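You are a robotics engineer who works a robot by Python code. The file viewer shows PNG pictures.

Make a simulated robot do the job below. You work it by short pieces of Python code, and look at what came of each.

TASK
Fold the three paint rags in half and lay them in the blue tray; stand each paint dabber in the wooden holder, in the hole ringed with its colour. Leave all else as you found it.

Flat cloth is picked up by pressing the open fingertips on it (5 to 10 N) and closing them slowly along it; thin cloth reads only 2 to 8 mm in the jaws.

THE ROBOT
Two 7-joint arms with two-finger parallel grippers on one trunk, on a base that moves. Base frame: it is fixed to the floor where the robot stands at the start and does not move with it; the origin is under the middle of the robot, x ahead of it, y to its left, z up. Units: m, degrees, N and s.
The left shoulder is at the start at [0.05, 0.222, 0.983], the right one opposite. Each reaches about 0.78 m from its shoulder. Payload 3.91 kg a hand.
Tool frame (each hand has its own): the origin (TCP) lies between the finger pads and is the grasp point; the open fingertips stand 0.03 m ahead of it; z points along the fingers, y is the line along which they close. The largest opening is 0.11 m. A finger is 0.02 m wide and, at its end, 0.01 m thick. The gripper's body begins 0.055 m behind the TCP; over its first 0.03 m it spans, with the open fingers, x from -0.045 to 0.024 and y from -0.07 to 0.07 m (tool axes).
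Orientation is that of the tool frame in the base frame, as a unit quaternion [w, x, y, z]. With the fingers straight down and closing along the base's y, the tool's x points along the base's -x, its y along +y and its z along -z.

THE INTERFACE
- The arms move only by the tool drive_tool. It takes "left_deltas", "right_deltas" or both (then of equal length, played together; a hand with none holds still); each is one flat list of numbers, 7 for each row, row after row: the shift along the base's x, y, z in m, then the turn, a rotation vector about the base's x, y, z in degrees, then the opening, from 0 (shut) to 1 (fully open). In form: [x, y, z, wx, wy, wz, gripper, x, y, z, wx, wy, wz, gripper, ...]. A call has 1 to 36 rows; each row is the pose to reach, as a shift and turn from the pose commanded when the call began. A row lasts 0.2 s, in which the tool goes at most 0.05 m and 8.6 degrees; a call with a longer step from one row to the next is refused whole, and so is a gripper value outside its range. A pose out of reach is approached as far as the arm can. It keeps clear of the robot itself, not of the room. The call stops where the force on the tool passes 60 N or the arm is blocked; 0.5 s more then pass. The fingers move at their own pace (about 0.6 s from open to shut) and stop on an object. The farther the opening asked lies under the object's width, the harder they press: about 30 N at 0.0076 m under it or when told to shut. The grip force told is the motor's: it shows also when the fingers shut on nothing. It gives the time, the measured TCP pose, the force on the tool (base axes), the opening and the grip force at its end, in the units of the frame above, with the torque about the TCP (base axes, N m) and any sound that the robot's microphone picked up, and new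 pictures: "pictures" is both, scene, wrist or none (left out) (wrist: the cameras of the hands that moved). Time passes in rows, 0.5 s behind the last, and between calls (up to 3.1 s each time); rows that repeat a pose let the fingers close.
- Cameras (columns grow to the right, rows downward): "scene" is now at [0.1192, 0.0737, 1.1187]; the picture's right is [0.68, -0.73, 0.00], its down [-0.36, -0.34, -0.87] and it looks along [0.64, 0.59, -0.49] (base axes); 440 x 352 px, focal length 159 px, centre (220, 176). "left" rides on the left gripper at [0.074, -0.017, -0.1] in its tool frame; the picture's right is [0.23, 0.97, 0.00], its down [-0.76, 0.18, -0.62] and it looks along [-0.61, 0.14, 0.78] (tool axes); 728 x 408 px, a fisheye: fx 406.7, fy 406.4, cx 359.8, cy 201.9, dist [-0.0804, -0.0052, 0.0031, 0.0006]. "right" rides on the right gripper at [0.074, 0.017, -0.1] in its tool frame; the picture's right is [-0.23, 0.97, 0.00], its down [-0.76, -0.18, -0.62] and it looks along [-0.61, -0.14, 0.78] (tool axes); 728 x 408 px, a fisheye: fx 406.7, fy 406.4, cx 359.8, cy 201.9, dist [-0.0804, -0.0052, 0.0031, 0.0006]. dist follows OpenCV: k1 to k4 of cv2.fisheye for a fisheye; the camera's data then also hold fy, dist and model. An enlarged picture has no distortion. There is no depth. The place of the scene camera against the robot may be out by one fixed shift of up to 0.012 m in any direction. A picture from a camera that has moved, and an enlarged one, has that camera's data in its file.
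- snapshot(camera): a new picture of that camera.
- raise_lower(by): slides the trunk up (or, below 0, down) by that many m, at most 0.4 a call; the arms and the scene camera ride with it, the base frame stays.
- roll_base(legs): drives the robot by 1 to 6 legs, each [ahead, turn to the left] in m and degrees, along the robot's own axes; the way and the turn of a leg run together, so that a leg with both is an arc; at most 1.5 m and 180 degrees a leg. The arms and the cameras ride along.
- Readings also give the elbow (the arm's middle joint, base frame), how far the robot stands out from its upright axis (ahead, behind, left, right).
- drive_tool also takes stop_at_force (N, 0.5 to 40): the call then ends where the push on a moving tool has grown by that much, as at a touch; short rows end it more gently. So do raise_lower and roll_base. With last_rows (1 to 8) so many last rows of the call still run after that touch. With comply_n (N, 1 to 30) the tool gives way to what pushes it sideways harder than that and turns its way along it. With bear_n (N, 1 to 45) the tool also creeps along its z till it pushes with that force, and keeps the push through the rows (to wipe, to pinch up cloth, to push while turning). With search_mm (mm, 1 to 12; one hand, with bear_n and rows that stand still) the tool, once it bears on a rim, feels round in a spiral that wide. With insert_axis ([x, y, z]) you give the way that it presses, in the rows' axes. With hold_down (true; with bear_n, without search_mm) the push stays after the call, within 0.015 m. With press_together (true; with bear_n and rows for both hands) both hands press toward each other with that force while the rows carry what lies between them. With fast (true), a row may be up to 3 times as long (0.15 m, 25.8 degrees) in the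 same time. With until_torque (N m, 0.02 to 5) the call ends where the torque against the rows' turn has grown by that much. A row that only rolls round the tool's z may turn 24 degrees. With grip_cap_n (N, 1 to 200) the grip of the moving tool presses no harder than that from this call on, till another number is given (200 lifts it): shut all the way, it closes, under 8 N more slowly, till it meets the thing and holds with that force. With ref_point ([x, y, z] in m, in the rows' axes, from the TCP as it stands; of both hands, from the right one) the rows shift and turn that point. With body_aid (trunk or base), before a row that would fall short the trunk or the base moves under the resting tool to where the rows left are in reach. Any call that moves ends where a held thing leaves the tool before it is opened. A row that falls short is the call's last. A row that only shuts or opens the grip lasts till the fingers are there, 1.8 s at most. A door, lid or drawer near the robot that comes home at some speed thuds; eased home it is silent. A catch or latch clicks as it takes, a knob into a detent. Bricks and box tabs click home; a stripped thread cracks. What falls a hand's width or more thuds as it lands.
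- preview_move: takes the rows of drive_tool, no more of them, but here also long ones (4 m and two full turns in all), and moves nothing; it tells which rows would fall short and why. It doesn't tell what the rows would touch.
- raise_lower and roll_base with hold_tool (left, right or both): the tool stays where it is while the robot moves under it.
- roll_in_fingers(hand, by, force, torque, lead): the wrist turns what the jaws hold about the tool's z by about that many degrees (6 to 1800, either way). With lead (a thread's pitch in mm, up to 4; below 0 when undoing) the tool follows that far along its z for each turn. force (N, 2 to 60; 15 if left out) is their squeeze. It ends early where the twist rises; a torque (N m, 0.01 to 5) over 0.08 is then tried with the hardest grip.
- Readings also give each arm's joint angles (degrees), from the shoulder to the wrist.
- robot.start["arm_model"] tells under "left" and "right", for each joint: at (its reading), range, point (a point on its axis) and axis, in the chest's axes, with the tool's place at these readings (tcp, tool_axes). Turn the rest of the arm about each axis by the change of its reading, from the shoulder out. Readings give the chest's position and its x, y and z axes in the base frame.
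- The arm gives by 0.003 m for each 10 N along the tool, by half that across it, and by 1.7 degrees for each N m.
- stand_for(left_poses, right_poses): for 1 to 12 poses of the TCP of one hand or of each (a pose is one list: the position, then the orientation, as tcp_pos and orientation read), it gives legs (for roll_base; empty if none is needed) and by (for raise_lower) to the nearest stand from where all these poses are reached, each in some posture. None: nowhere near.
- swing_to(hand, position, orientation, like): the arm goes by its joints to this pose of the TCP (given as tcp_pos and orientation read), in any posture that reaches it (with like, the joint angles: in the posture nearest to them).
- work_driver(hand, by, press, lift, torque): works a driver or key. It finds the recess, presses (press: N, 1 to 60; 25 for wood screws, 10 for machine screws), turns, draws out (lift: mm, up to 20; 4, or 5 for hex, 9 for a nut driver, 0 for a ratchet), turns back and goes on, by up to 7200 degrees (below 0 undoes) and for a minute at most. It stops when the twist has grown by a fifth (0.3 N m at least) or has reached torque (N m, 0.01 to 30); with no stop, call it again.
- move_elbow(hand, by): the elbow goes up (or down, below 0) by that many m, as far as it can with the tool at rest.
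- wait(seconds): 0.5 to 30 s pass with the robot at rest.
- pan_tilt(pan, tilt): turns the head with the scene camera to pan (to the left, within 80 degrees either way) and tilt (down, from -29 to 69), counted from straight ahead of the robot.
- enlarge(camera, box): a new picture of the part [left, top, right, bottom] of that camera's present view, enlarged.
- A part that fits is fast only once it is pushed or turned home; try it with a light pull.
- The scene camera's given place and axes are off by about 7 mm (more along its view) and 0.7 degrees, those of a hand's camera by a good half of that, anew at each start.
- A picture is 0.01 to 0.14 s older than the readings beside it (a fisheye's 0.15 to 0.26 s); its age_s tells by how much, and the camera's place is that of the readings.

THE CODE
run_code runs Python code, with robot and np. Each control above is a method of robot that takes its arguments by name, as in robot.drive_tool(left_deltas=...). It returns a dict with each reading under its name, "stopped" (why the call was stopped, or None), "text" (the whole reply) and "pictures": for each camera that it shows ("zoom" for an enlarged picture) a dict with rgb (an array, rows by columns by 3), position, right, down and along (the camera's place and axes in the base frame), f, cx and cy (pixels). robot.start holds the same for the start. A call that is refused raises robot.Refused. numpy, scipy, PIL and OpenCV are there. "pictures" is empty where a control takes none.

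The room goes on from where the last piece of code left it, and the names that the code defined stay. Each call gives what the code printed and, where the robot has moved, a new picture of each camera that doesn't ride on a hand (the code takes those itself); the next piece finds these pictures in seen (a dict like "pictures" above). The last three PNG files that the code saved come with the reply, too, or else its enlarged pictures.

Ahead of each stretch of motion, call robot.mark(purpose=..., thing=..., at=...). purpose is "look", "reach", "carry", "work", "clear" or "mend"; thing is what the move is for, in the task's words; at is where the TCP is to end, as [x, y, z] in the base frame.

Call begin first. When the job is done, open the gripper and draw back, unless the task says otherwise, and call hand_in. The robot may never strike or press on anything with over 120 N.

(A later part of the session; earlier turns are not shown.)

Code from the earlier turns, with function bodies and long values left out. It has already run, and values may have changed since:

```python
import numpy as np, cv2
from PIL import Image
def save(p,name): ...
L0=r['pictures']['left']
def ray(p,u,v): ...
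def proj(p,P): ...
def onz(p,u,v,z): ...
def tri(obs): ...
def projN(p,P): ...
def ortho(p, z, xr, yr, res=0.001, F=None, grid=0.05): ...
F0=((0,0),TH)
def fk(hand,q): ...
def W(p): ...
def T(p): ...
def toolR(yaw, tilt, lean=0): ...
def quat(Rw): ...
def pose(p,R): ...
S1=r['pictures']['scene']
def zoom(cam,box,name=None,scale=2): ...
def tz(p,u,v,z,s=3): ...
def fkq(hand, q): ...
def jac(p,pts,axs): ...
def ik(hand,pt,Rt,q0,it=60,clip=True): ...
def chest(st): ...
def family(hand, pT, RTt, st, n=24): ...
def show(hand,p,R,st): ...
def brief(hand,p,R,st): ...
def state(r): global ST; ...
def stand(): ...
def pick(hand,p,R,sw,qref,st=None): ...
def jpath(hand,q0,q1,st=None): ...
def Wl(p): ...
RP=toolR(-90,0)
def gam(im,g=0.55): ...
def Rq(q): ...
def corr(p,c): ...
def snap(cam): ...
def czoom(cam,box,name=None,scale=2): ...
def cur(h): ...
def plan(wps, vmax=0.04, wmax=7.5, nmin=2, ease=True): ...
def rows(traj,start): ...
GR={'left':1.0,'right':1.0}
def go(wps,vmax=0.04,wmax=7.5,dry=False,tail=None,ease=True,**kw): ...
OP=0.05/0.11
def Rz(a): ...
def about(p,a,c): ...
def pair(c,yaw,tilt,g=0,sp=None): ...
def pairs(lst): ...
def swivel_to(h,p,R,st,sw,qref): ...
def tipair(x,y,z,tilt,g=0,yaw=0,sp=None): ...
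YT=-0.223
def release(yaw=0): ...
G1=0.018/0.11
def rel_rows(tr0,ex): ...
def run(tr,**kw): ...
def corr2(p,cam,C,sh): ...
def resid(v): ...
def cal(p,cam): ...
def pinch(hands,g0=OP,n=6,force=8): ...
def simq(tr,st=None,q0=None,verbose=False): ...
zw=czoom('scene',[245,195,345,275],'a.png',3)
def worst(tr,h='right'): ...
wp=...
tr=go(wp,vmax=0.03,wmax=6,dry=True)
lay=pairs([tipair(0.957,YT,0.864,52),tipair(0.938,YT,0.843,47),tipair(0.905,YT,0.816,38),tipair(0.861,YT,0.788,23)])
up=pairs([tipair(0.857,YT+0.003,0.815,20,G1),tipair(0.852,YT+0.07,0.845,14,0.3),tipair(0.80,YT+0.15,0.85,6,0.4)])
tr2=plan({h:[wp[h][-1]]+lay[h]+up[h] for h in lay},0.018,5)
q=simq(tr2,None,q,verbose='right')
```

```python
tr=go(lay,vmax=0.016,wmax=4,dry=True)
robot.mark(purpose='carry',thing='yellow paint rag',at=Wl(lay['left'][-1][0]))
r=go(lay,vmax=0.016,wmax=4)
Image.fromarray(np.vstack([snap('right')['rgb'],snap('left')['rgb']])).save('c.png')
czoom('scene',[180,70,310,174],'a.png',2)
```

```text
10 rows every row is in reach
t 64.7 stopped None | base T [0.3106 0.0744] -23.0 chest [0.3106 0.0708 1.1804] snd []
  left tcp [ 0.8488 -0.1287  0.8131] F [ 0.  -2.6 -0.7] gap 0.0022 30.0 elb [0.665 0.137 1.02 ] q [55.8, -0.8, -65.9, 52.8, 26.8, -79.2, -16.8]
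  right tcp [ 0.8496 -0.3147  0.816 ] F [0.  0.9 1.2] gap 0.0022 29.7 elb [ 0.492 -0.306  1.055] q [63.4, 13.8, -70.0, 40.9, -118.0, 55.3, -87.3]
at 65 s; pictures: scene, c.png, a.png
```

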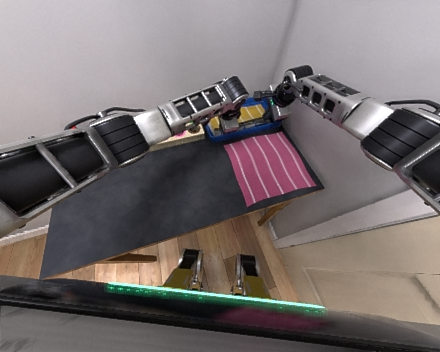

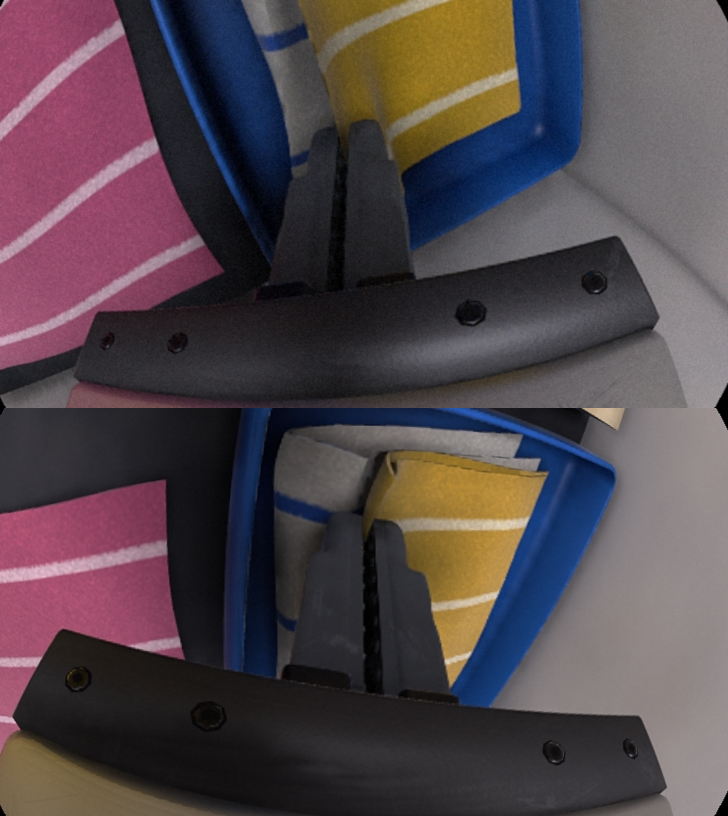

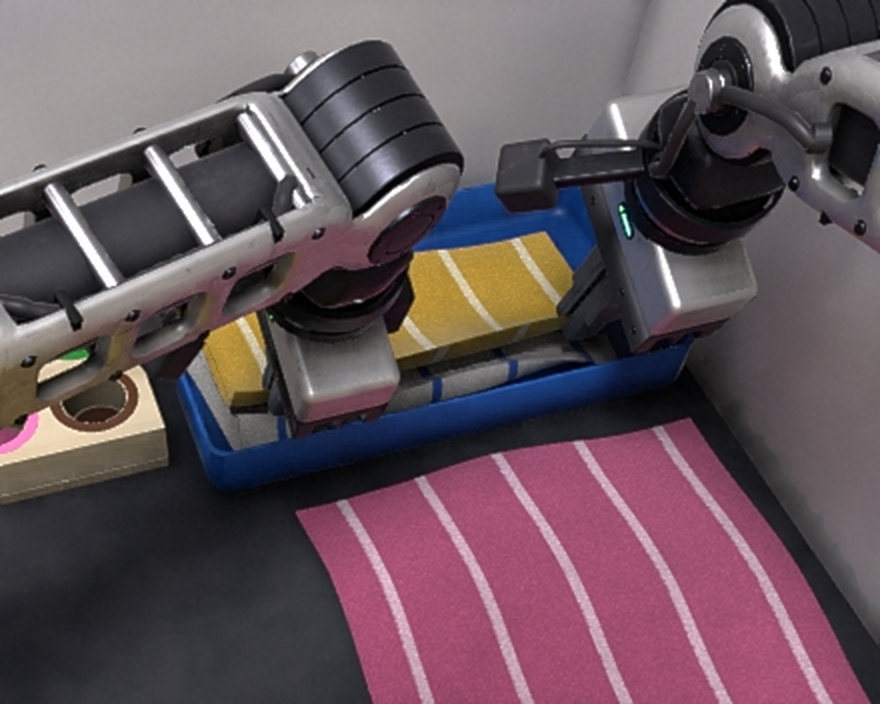

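```python
def tip(x,y,z,tilt,g,yaw=0,y0=-90):
    R=Rz(yaw)@toolR(y0,tilt); return (np.array([x,y,z])-0.03*R[:,2],R,g)
p={h:cur(h) for h in('left','right')}
wl=[tip(0.854,-0.13,0.815,22,G1),tip(0.81,-0.132,0.85,15,0.3),tip(0.70,-0.145,0.825,3,OP,-1.6),tip(0.671,-0.148,0.79,0,OP,-1.6),tip(0.670,-0.148,0.7635,0,OP,-1.6)]
wr=[tip(0.856,-0.316,0.815,21,G1),tip(0.858,-0.314,0.845,20,0.3),tip(0.865,-0.312,0.862,21,OP),tip(0.866,-0.312,0.864,21,OP),tip(0.866,-0.312,0.864,21,OP)]
tr=plan({'left':[(p['left'][0],p['left'][1],G1)]+wl,'right':[(p['right'][0],p['right'][1],G1)]+wr},0.03,6)
for h in tr: tr[h]=[(p[h][0],p[h][1],G1)]+tr[h]
q=simq(tr); print(worst(tr))
def prev(tr): print(len(next(iter(tr.values()))),'rows',robot.preview_move(**{h+'_deltas':rows(tr[h],cur(h)) for h in tr})['text'])
prev(tr)
```

```text
left end q [ 44.  -4. -64.  70.  37. -95.  -8.] E [0.624 0.137 0.974] Emin [0.624 0.136 0.974] margin 13 err 0.0000
right end q [  70.   16.  -69.   47. -116.   67.  -84.] E [ 0.499 -0.319  1.089] Emin [ 0.491 -0.32   1.055] margin 37 err 0.0000
[(0.563, -0.315), (0.558, -0.323), (0.555, -0.328), (0.553, -0.329), (0.553, -0.329), (0.552, -0.329), (0.553, -0.329), (0.553, -0.329), (0.553, -0.328), (0.553, -0.328), (0.553, -0.328)]
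11 rows every row is in reach
at 65 s; pictures: scene
```

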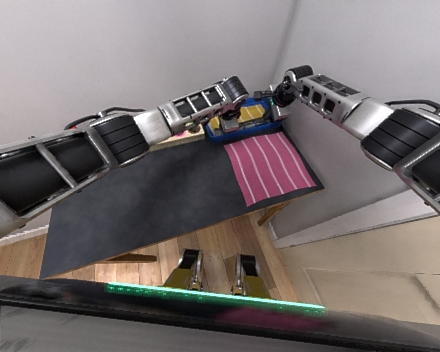

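```python
wr=[tip(0.857,-0.316,0.815,20,G1),tip(0.861,-0.308,0.845,17,0.3),tip(0.87,-0.296,0.858,17,OP),tip(0.872,-0.294,0.86,17,OP),tip(0.872,-0.294,0.86,17,OP)]
tr=plan({'left':[(p['left'][0],p['left'][1],G1)]+wl,'right':[(p['right'][0],p['right'][1],G1)]+wr},0.03,6)
for h in tr: tr[h]=[(p[h][0],p[h][1],G1)]+tr[h]
q=simq(tr); prev(tr)
t1={h:tr[h][:4] for h in tr}; t2={h:tr[h][4:] for h in tr}
robot.mark(purpose='reach',thing='pink paint rag',at=Wl(wl[-1][0]))
r=run(tr)
pl,pr=snap('left'),snap('right')
Image.fromarray(np.vstack([pr['rgb'],pl['rgb']])).save('c.png')
Image.fromarray(ortho(pl,0.761,(0.5,0.85),(-0.42,-0.08),res=0.0005,F=F0)).save('b.png')
```

```text
left end q [ 44.  -4. -64.  70.  37. -95.  -8.] E [0.624 0.137 0.974] Emin [0.624 0.136 0.974] margin 13 err 0.0000
right end q [  72.    9.  -70.   37. -115.   69.  -87.] E [ 0.52  -0.291  1.097] Emin [ 0.493 -0.311  1.055] margin 32 err 0.0000
11 rows every row is in reach
t 67.6 stopped None | base T [0.3106 0.0744] -23.0 chest [0.3106 0.0706 1.1805] snd []
  left tcp [ 0.6699 -0.1479  0.794 ] F [-1.   0.2  1. ] gap 0.0504 0.0 elb [0.622 0.137 0.972] q [43.5, -4.0, -62.7, 70.4, 36.2, -95.4, -8.5]
  right tcp [ 0.8627 -0.2947  0.888 ] F [-0.8 -1.   0.2] gap 0.0502 0.0 elb [ 0.52  -0.292  1.097] q [72.4, 9.2, -70.2, 37.7, -114.8, 69.2, -86.7]
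at 68 s; pictures: scene, c.png, b.png
```

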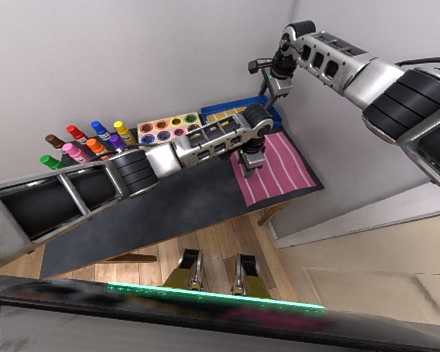

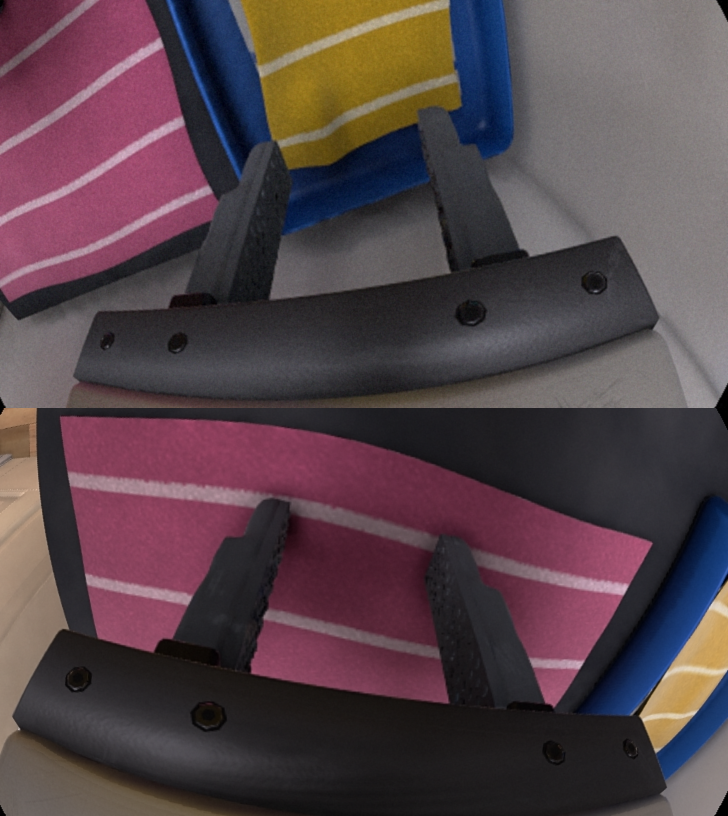

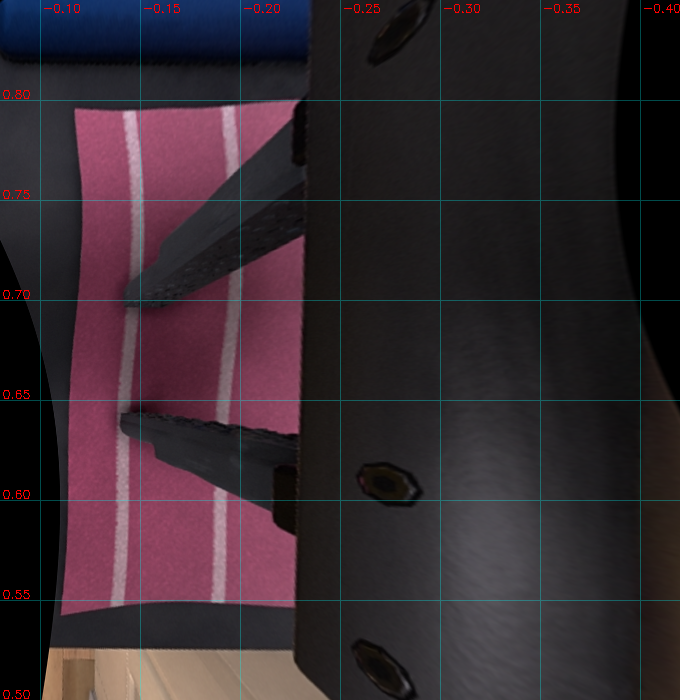

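```python
robot.mark(purpose='work',thing='pink paint rag',at=Wl([0.67,-0.148,0.791]))
r=pinch(['left'])
pl,pr=snap('left'),snap('right')
Image.fromarray(np.vstack([pr['rgb'],pl['rgb']])).save('c.png')
czoom('scene',[200,100,340,212],'a.png',2)
```

```text
t 71.4 stopped None | base T [0.3106 0.0744] -23.0 chest [0.3103 0.0709 1.1804] snd []
  left tcp [ 0.6698 -0.1487  0.7914] F [-0.6  0.4  8.8] gap 0.0022 28.6 elb [0.621 0.136 0.972] q [43.4, -4.2, -62.9, 69.8, 35.9, -94.8, -8.7]
  right tcp [ 0.863  -0.2947  0.8886] F [ 0.  -1.1 -0.2] gap 0.0502 0.0 elb [ 0.52  -0.291  1.097] q [72.5, 8.9, -70.1, 37.2, -114.7, 69.2, -87.0]
at 71 s; pictures: scene, c.png, a.png
```

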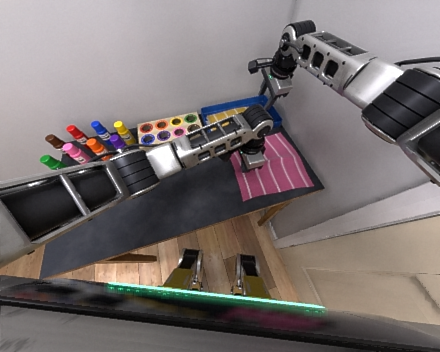

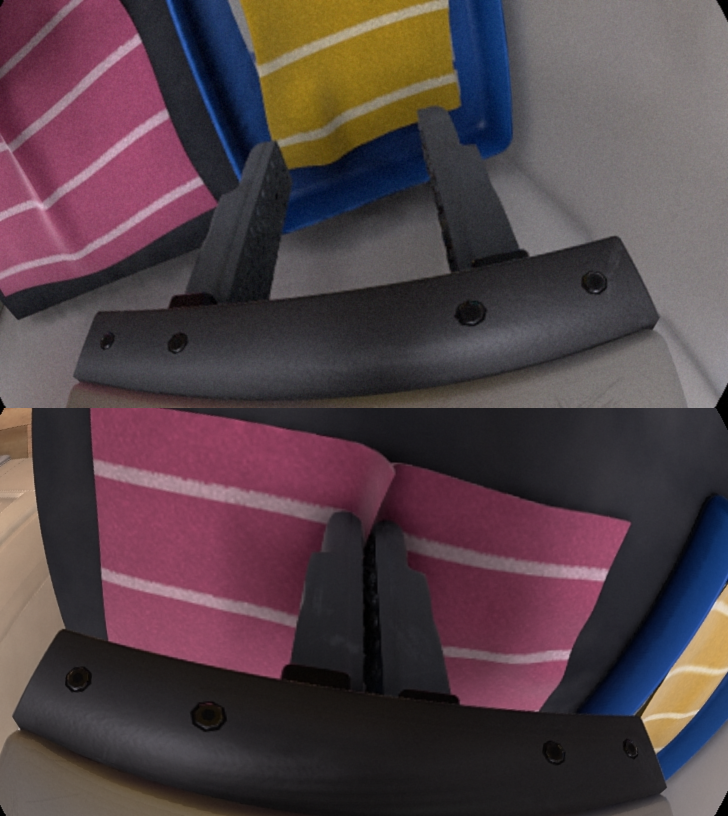

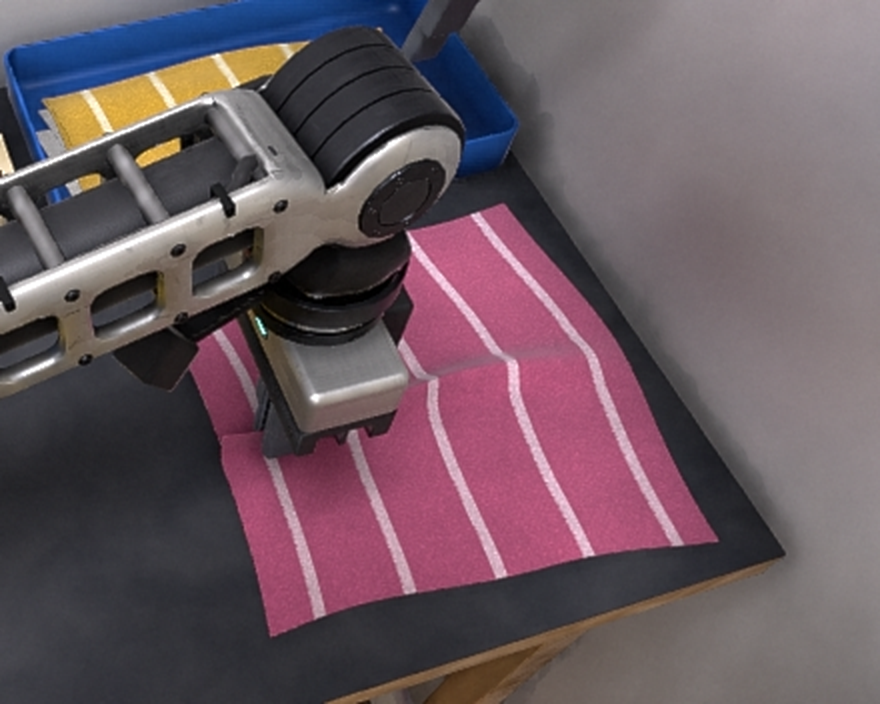

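```python
RPp=Rz(-1.6)@RP
wl=[([0.670,-0.135,0.796],RPp,0),([0.671,-0.04,0.796],RPp,0),([0.672,0.06,0.796],RPp,0),([0.672,0.12,0.796],RPp,0),([0.672,0.137,0.795],RPp,0)]
wr=[tip(0.872,-0.288,0.86,17,OP),tip(0.855,-0.225,0.857,12,OP),tip(0.79,-0.135,0.845,4,OP,-1),tip(0.705,-0.072,0.825,0,OP,-1.6),tip(0.669,-0.05,0.805,0,OP,-1.6)]
tr=go({'left':wl,'right':wr},vmax=0.028,wmax=6,dry=True); simq(tr); print(worst(tr))
```

```text
14 rows every row is in reach
left end q [ 20.  49. -52. 121.  45. -92. -12.] E [0.605 0.418 0.989] Emin [0.605 0.152 0.948] margin 14 err 0.0000
right end q [  58.    9.  -82.   90. -122.   92.  -33.] E [ 0.49  -0.277  1.023] Emin [ 0.49  -0.289  1.023] margin 22 err 0.0000
[(0.566, -0.296), (0.565, -0.29), (0.561, -0.287), (0.557, -0.284), (0.551, -0.28), (0.541, -0.28), (0.53, -0.281), (0.518, -0.281), (0.504, -0.284), (0.488, -0.287), (0.472, -0.288), (0.458, -0.289), (0.447, -0.289), (0.442, -0.288)]
at 71 s; pictures: scene
```

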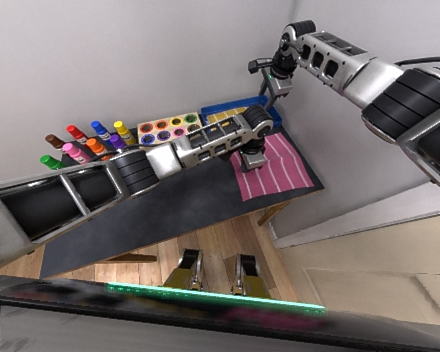

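```python
robot.mark(purpose='carry',thing='pink paint rag',at=Wl([0.672,0.137,0.795]))
r=go({'left':wl,'right':wr},vmax=0.025,wmax=6)
pl,pr=snap('left'),snap('right')
Image.fromarray(np.vstack([pr['rgb'],pl['rgb']])).save('c.png')
Image.fromarray(np.hstack([ortho(p,0.761,(0.5,0.85),(-0.12,0.22),res=0.0005,F=F0) for p in (pl,pr)])).save('b.png')
czoom('scene',[130,90,300,226+10],'a.png',2)
```

```text
t 75.0 stopped None | base T [0.3106 0.0744] -23.0 chest [0.3106 0.0706 1.1809] snd []
  left tcp [0.6727 0.1374 0.7916] F [-0.3 -2.9  1.2] gap 0.0022 28.2 elb [0.604 0.417 0.989] q [20.1, 48.4, -51.6, 120.4, 45.0, -91.6, -12.5]
  right tcp [ 0.6686 -0.0508  0.8345] F [ 0.8 -1.2  2.3] gap 0.0502 0.1 elb [ 0.487 -0.275  1.016] q [55.7, 8.8, -79.6, 90.3, -123.5, 93.7, -34.4]
at 75 s; pictures: scene, c.png, b.png, a.png
```

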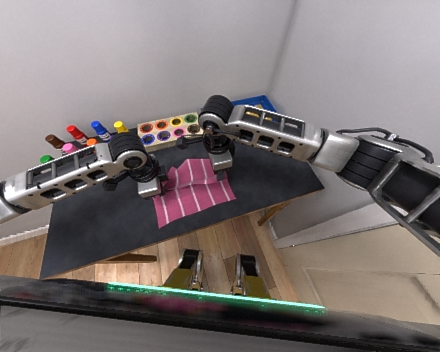

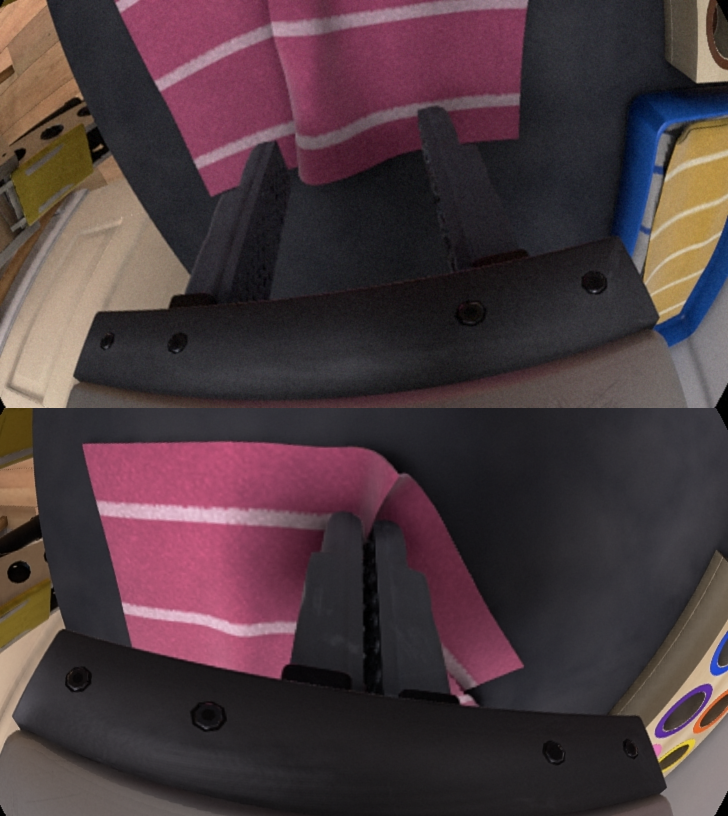

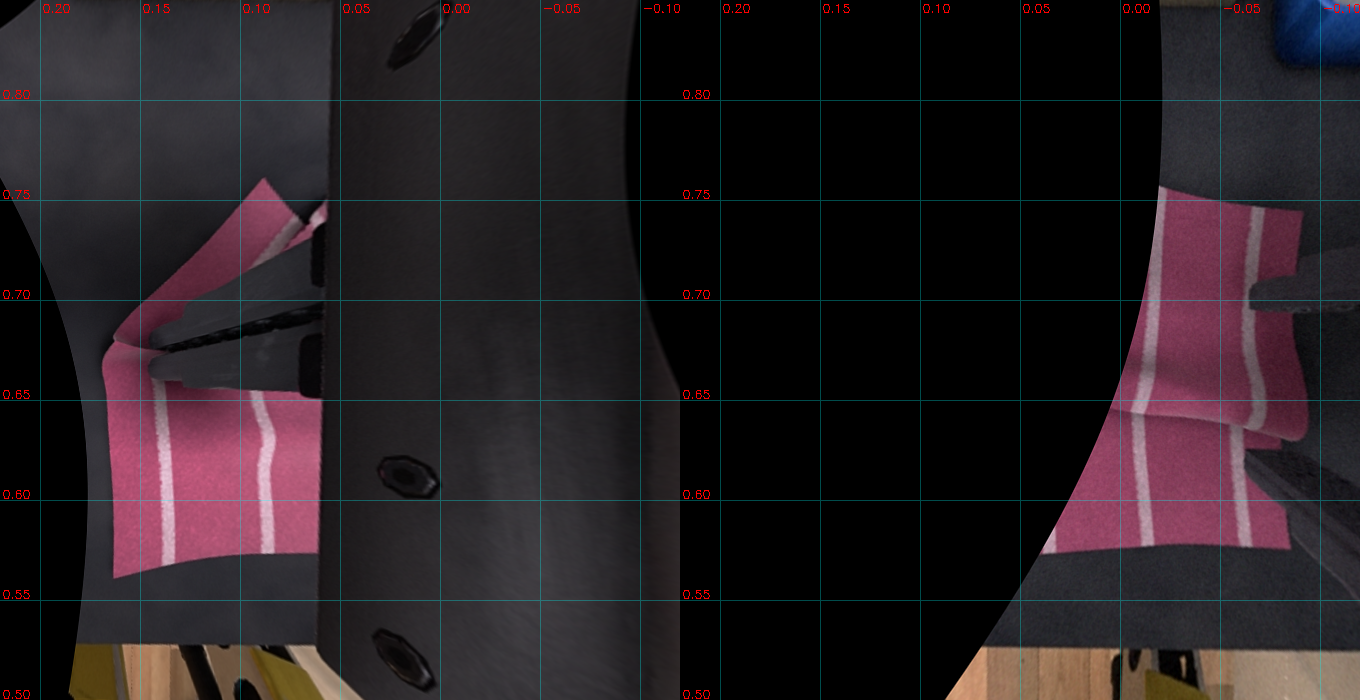

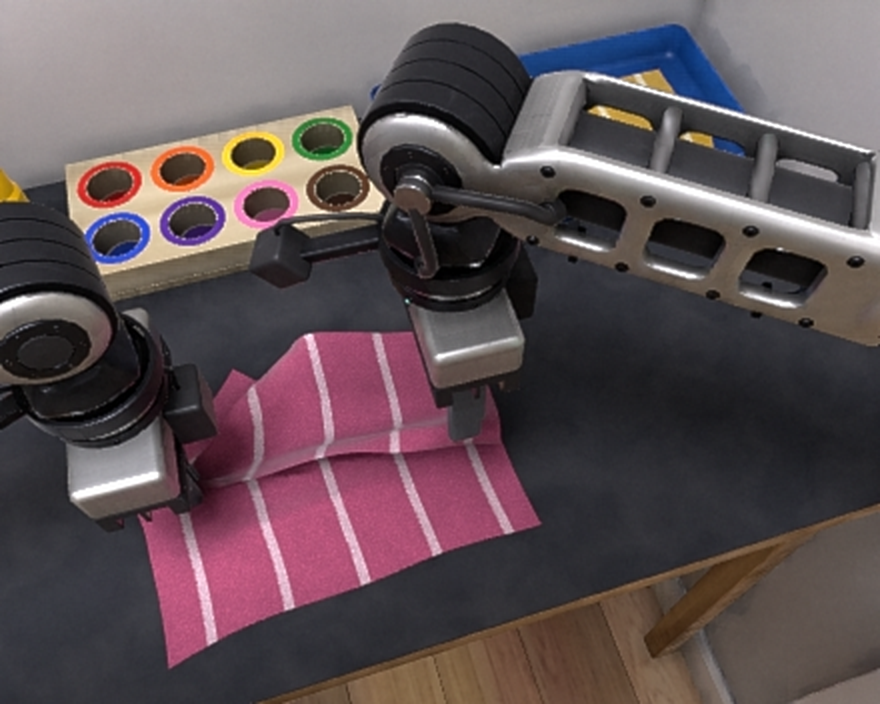

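```python
a=czoom('right',[150,0,540,220],'a.png',2)
b=czoom('scene',[160,145,250,217],'b.png',3)
```

```text
at 75 s; pictures: a.png, b.png
```

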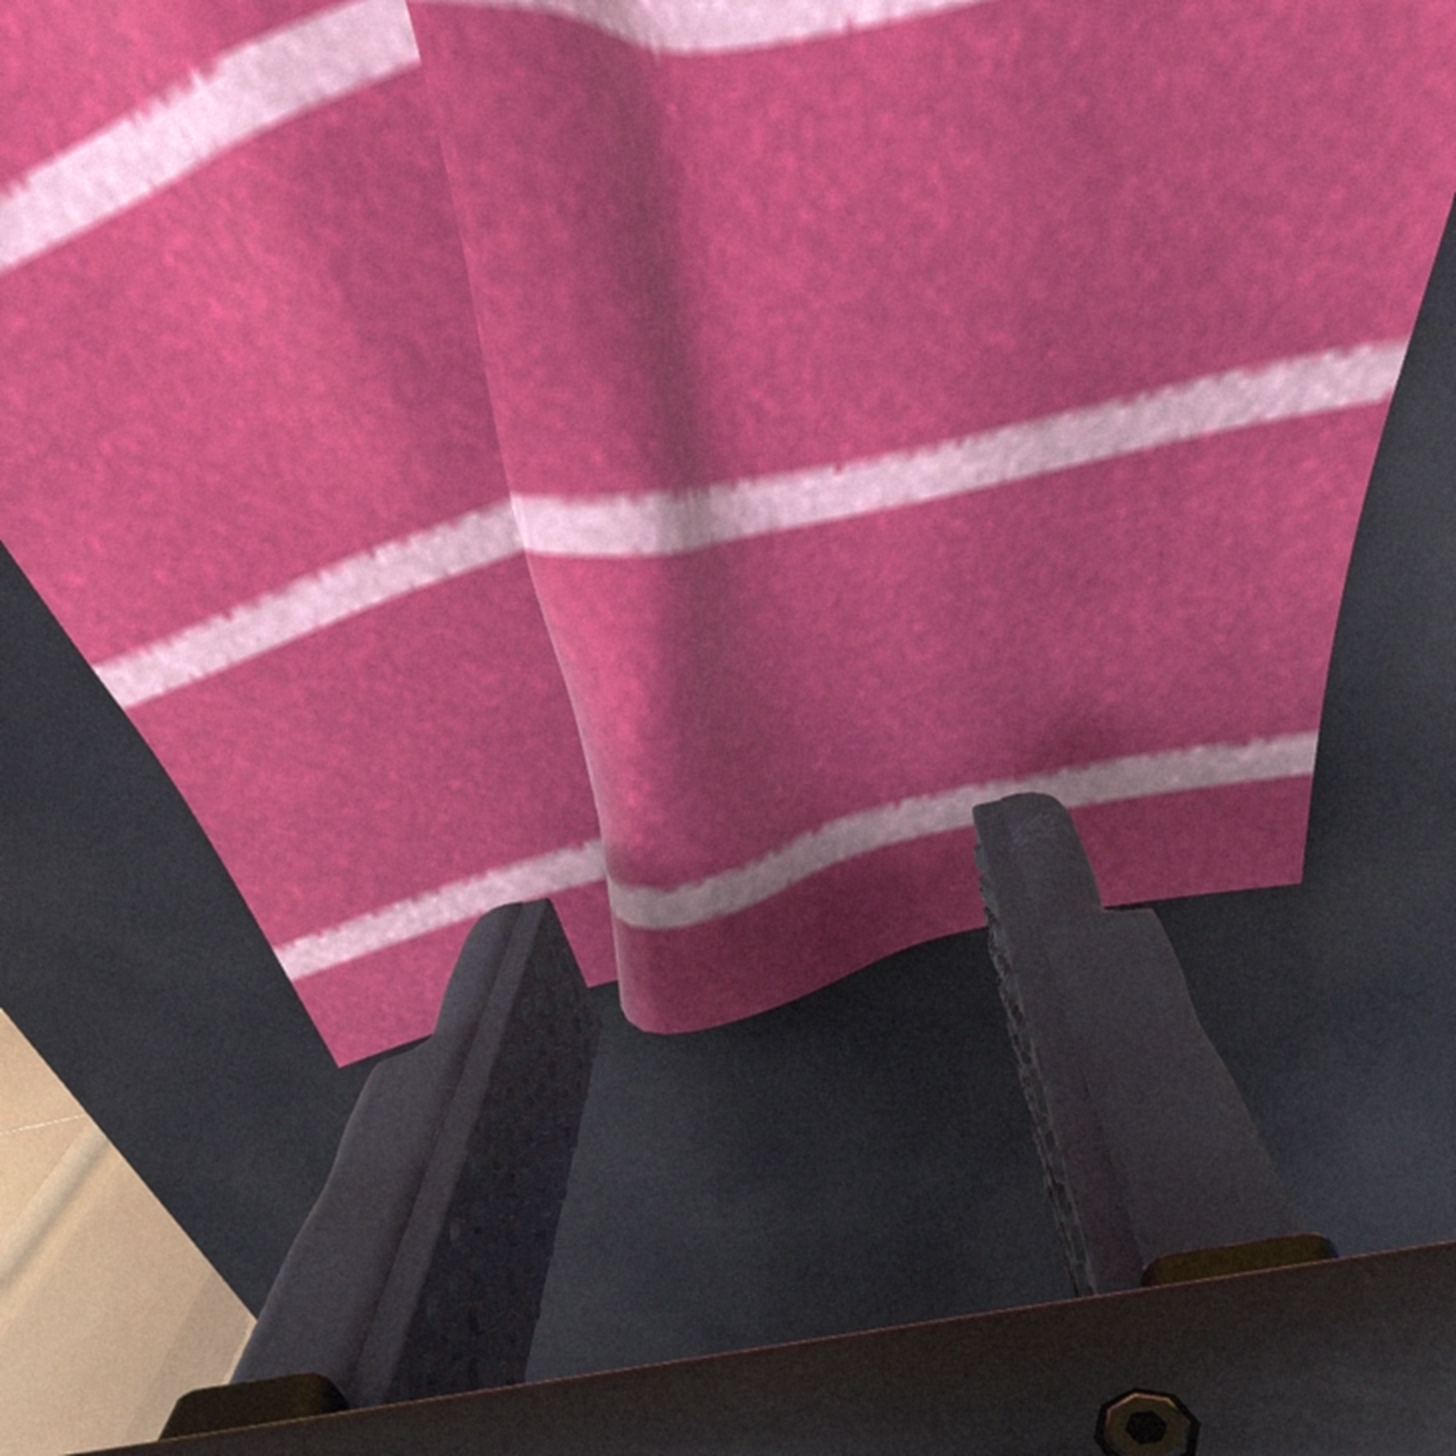

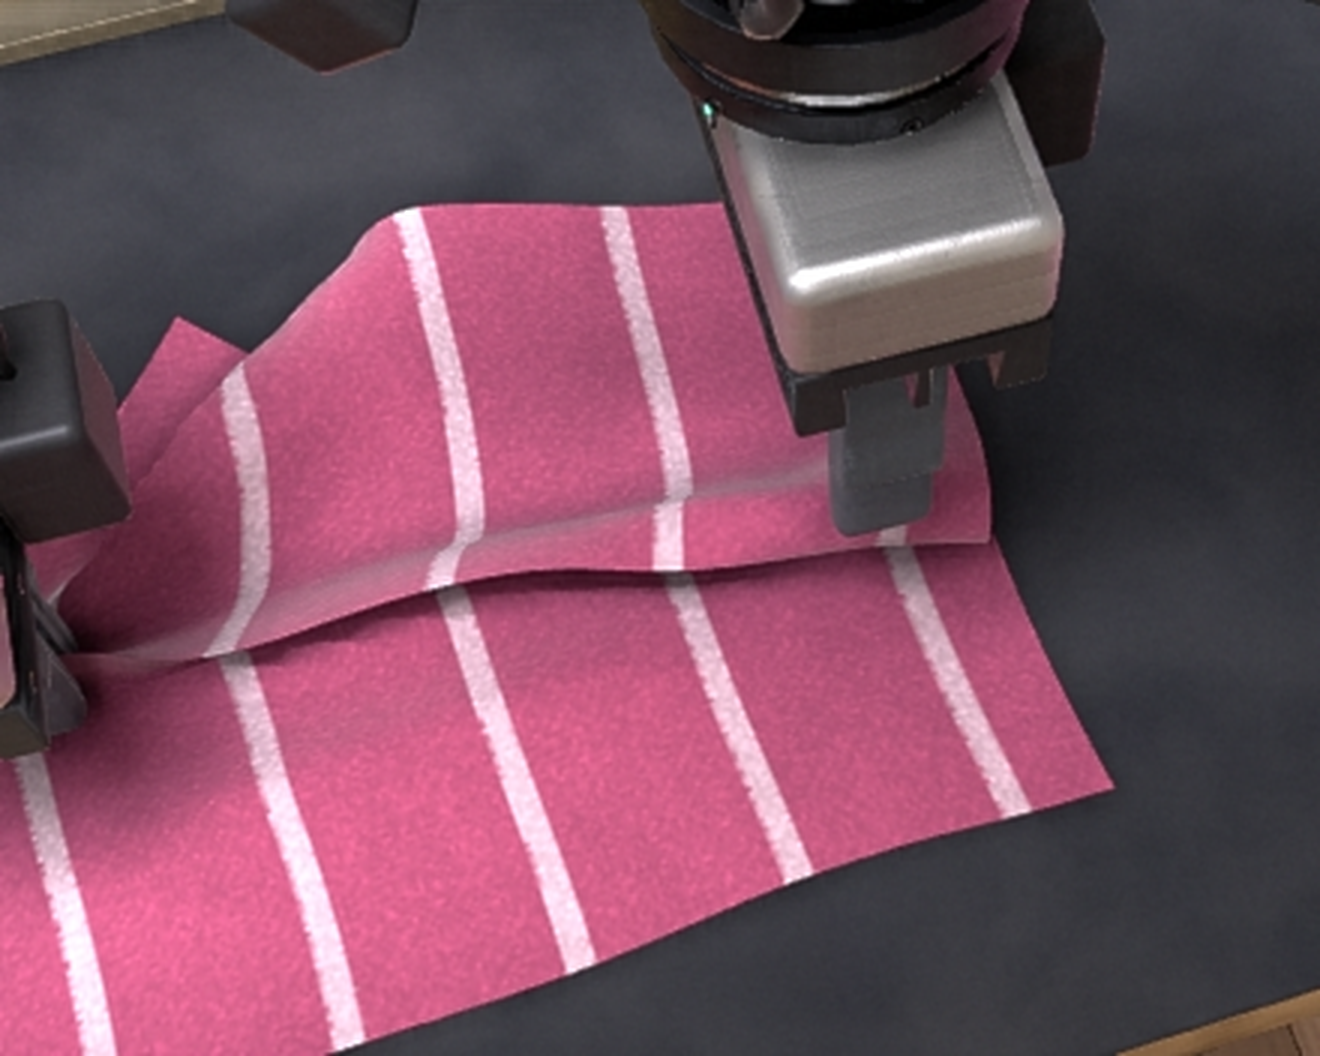

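```python
g1=0.044/0.11
robot.mark(purpose='mend',thing='pink paint rag',at=Wl([0.655,-0.053,0.791]))
r=go({'right':[([0.655,-0.053,0.82],RPp,g1),([0.655,-0.053,0.7935],RPp,g1)]},vmax=0.02)
pa=snap('right')
rw=[]
for g in [g1]*3+list(np.linspace(g1,1,7)[1:])+[1]: rw+=[0,0,0,0,0,0,float(g)]
r=robot.drive_tool(right_deltas=rw,bear_n=7); state(r); GR['right']=1.0
pl,pr=snap('left'),snap('right')
Image.fromarray(np.vstack([pa['rgb'],pr['rgb']])).save('c.png')
Image.fromarray(np.hstack([ortho(p,0.761,(0.5,0.85),(-0.12,0.22),res=0.0005,F=F0) for p in (pl,pr)])).save('b.png')
czoom('scene',[145,135,255,223],'a.png',2)
```

```text
t 76.0 stopped None | base T [0.3106 0.0744] -23.0 chest [0.3106 0.0706 1.1809] snd []
  left tcp [0.6727 0.1374 0.7916] F [-0.5 -3.2  1.8] gap 0.0022 28.5 elb [0.604 0.417 0.988] q [20.1, 48.3, -51.6, 120.3, 45.0, -91.7, -12.5]
  right tcp [ 0.6549 -0.0526  0.7933] F [ 0.4 -0.4  3.1] gap 0.0442 0.0 elb [ 0.474 -0.275  1.001] q [52.2, 9.9, -83.2, 89.2, -127.3, 89.1, -34.3]
t 79.4 stopped None | base T [0.3106 0.0744] -23.0 chest [0.3105 0.0707 1.1809] snd []
  left tcp [0.6726 0.1375 0.7916] F [-0.3 -3.   1.8] gap 0.0022 28.9 elb [0.604 0.417 0.988] q [20.1, 48.3, -51.6, 120.3, 45.0, -91.7, -12.5]
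  right tcp [ 0.6561 -0.0525  0.7917] F [ 1.1 -1.5  7.3] gap 0.1093 0.0 elb [ 0.474 -0.274  1.001] q [52.2, 9.8, -83.3, 88.7, -127.4, 88.8, -34.5]
at 79 s; pictures: scene, c.png, b.png, a.png
```

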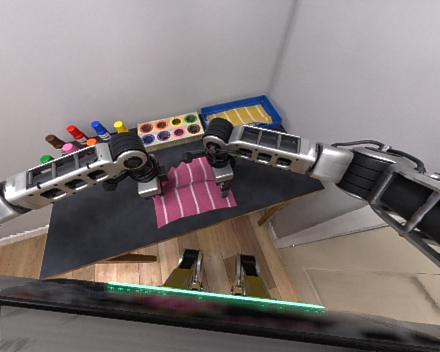

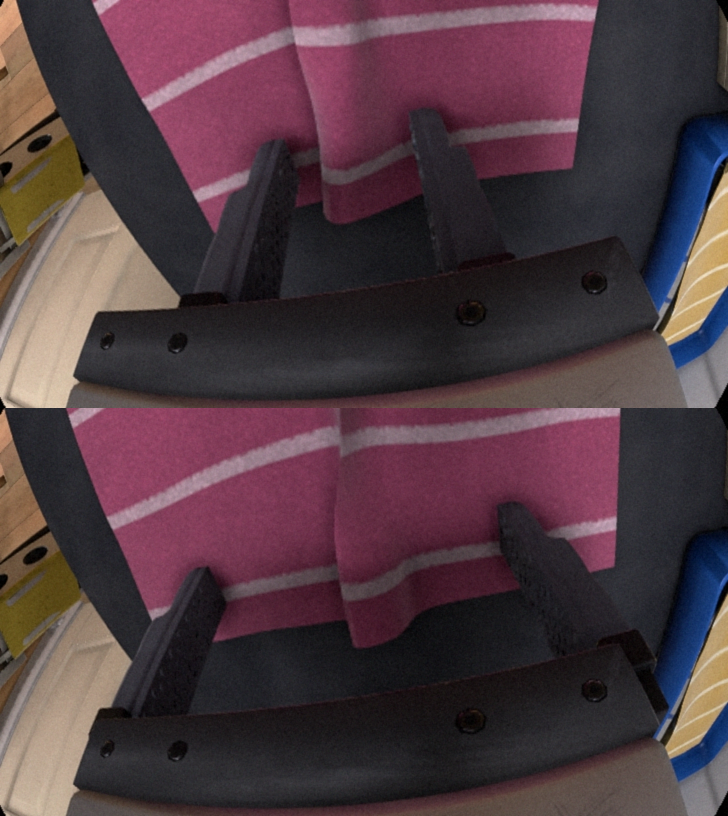

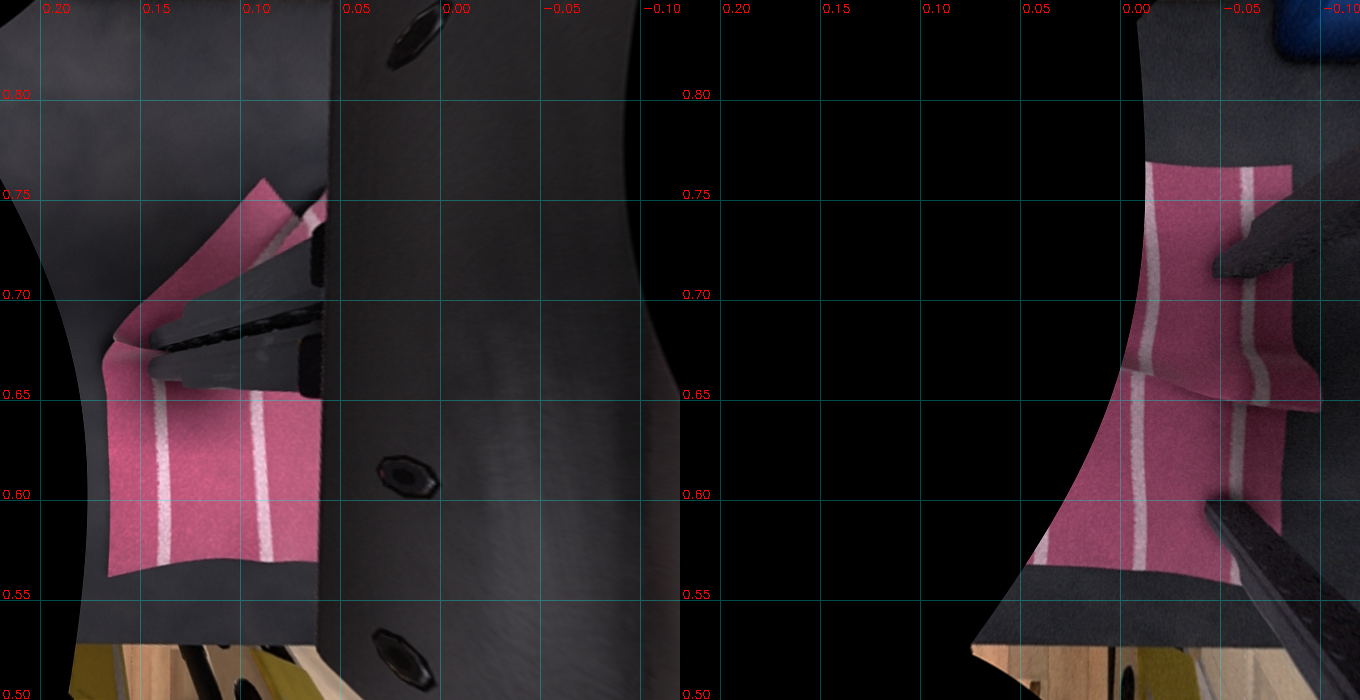

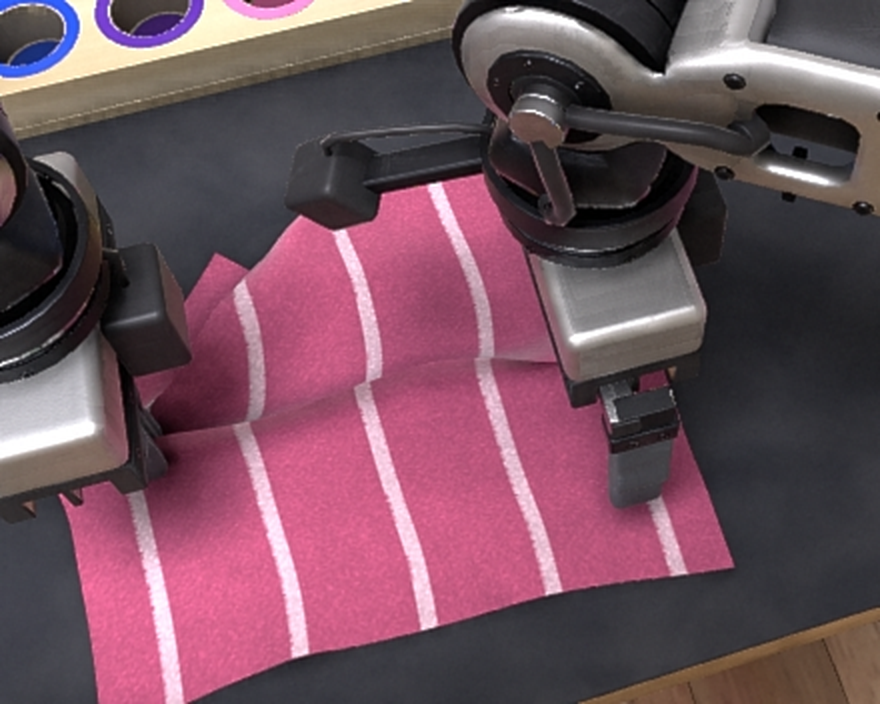

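```python
g2=0.036/0.11
d=W([0.6625-0.6561,0,0])
rw=[0,0,0.009,0,0,0,1.0, float(d[0])*.6,float(d[1])*.6,0.010,0,0,0,0.65, float(d[0]),float(d[1]),0.010,0,0,0,g2, float(d[0]),float(d[1]),0.007,0,0,0,g2]
robot.mark(purpose='work',thing='pink paint rag',at=Wl([0.6625,-0.053,0.791]))
r=robot.drive_tool(right_deltas=rw); state(r)
pa=snap('right')
r=pinch(['right'],g0=g2,n=4)
pl,pr=snap('left'),snap('right')
Image.fromarray(np.vstack([pa['rgb'],pr['rgb']])).save('c.png')
Image.fromarray(np.hstack([ortho(p,0.761,(0.5,0.85),(-0.12,0.22),res=0.0005,F=F0) for p in (pl,pr)])).save('b.png')
czoom('scene',[145,135,255,223],'a.png',2)
```

```text
t 80.6 stopped None | base T [0.3106 0.0744] -23.0 chest [0.3106 0.0706 1.1809] snd []
  left tcp [0.6726 0.1375 0.7916] F [-0.4 -3.   1.8] gap 0.0022 28.9 elb [0.604 0.417 0.988] q [20.1, 48.3, -51.6, 120.3, 45.0, -91.7, -12.5]
  right tcp [ 0.6616 -0.053   0.7976] F [-1.   0.9  1.5] gap 0.0363 0.1 elb [ 0.478 -0.274  1.005] q [53.1, 9.3, -82.8, 87.9, -126.4, 89.3, -35.0]
t 88.2 stopped None | base T [0.3106 0.0744] -23.0 chest [0.3102 0.0707 1.1809] snd []
  left tcp [0.6725 0.1376 0.7916] F [-0.  -2.7  1.5] gap 0.0022 28.8 elb [0.604 0.417 0.988] q [20.1, 48.3, -51.6, 120.3, 45.0, -91.7, -12.5]
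  right tcp [ 0.6624 -0.0522  0.7918] F [-2.   0.   7.9] gap 0.0088 22.4 elb [ 0.477 -0.271  1.003] q [52.7, 9.0, -83.3, 87.0, -127.0, 88.3, -35.2]
at 88 s; pictures: scene, c.png, b.png, a.png
```

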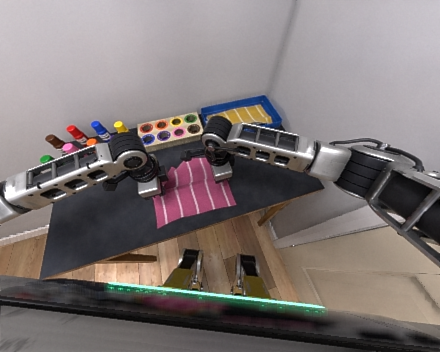

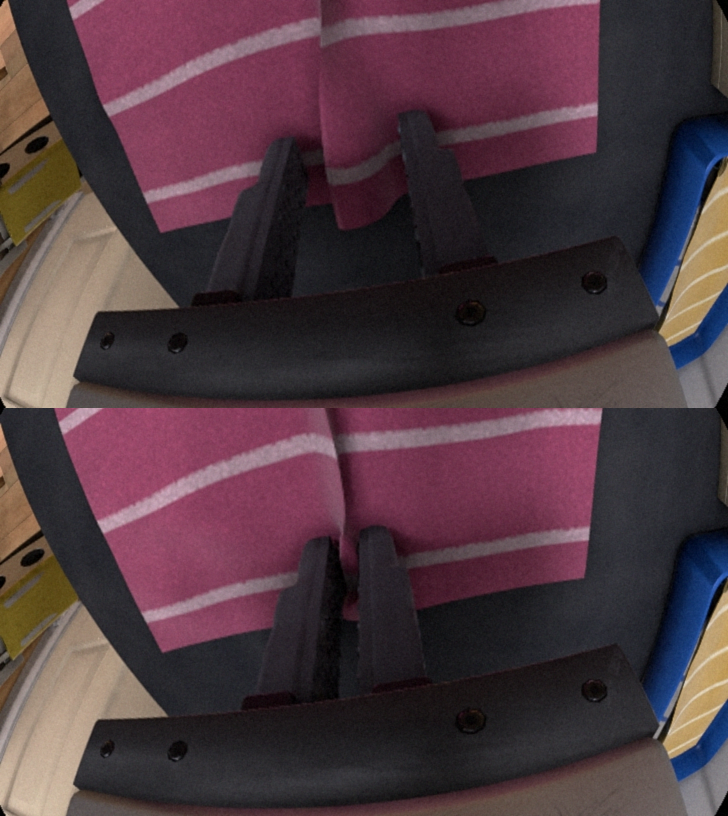

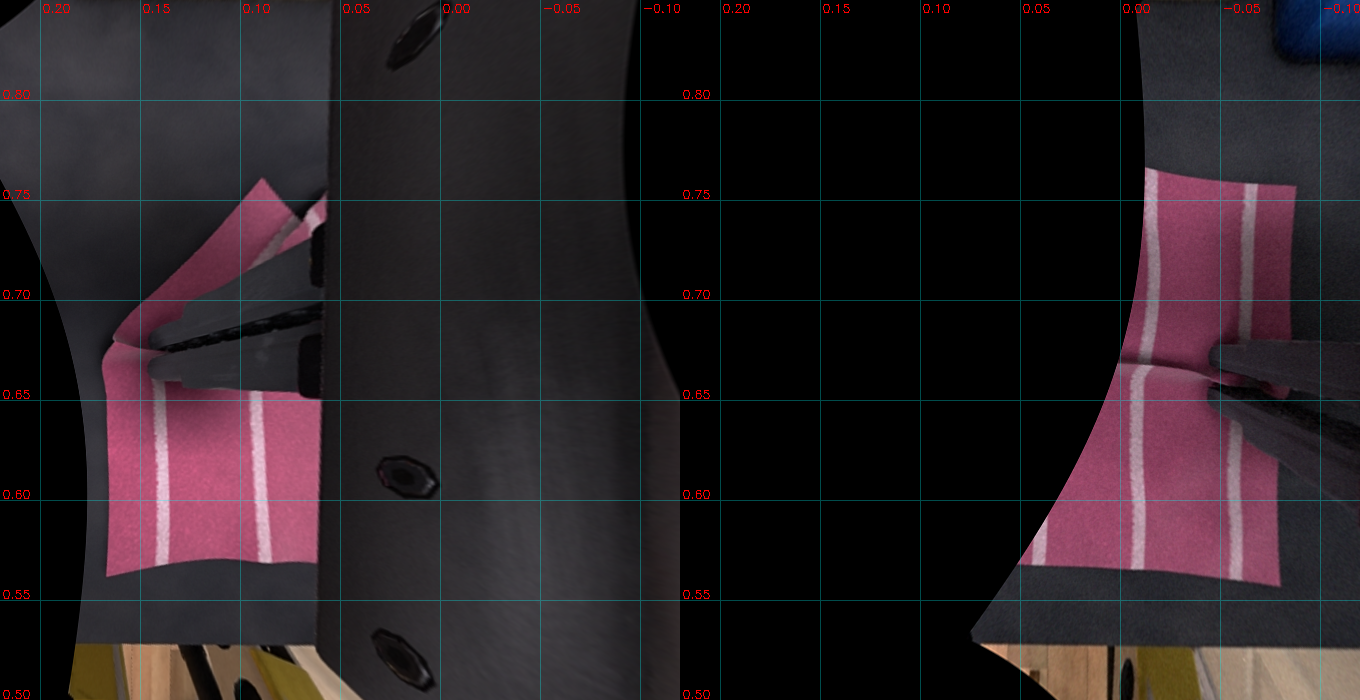

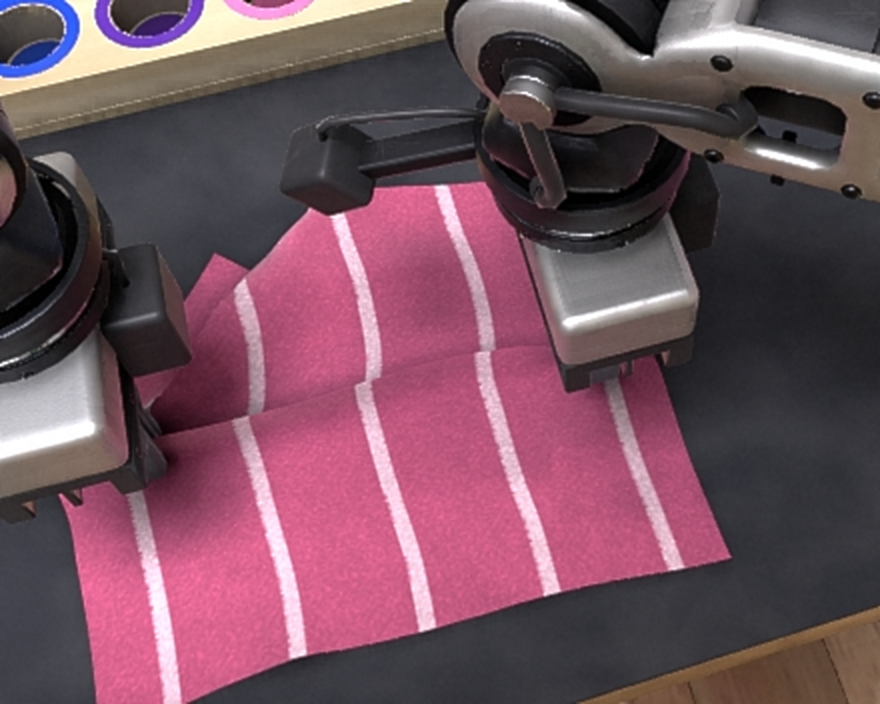

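```python
a=czoom('right',[280,80,420,240]); Image.fromarray(gam(a['rgb'],0.6)).save('a.png')
b=czoom('scene',[205,160,245,192],'b.png',2)
```

```text
at 88 s; pictures: a.png, b.png
```

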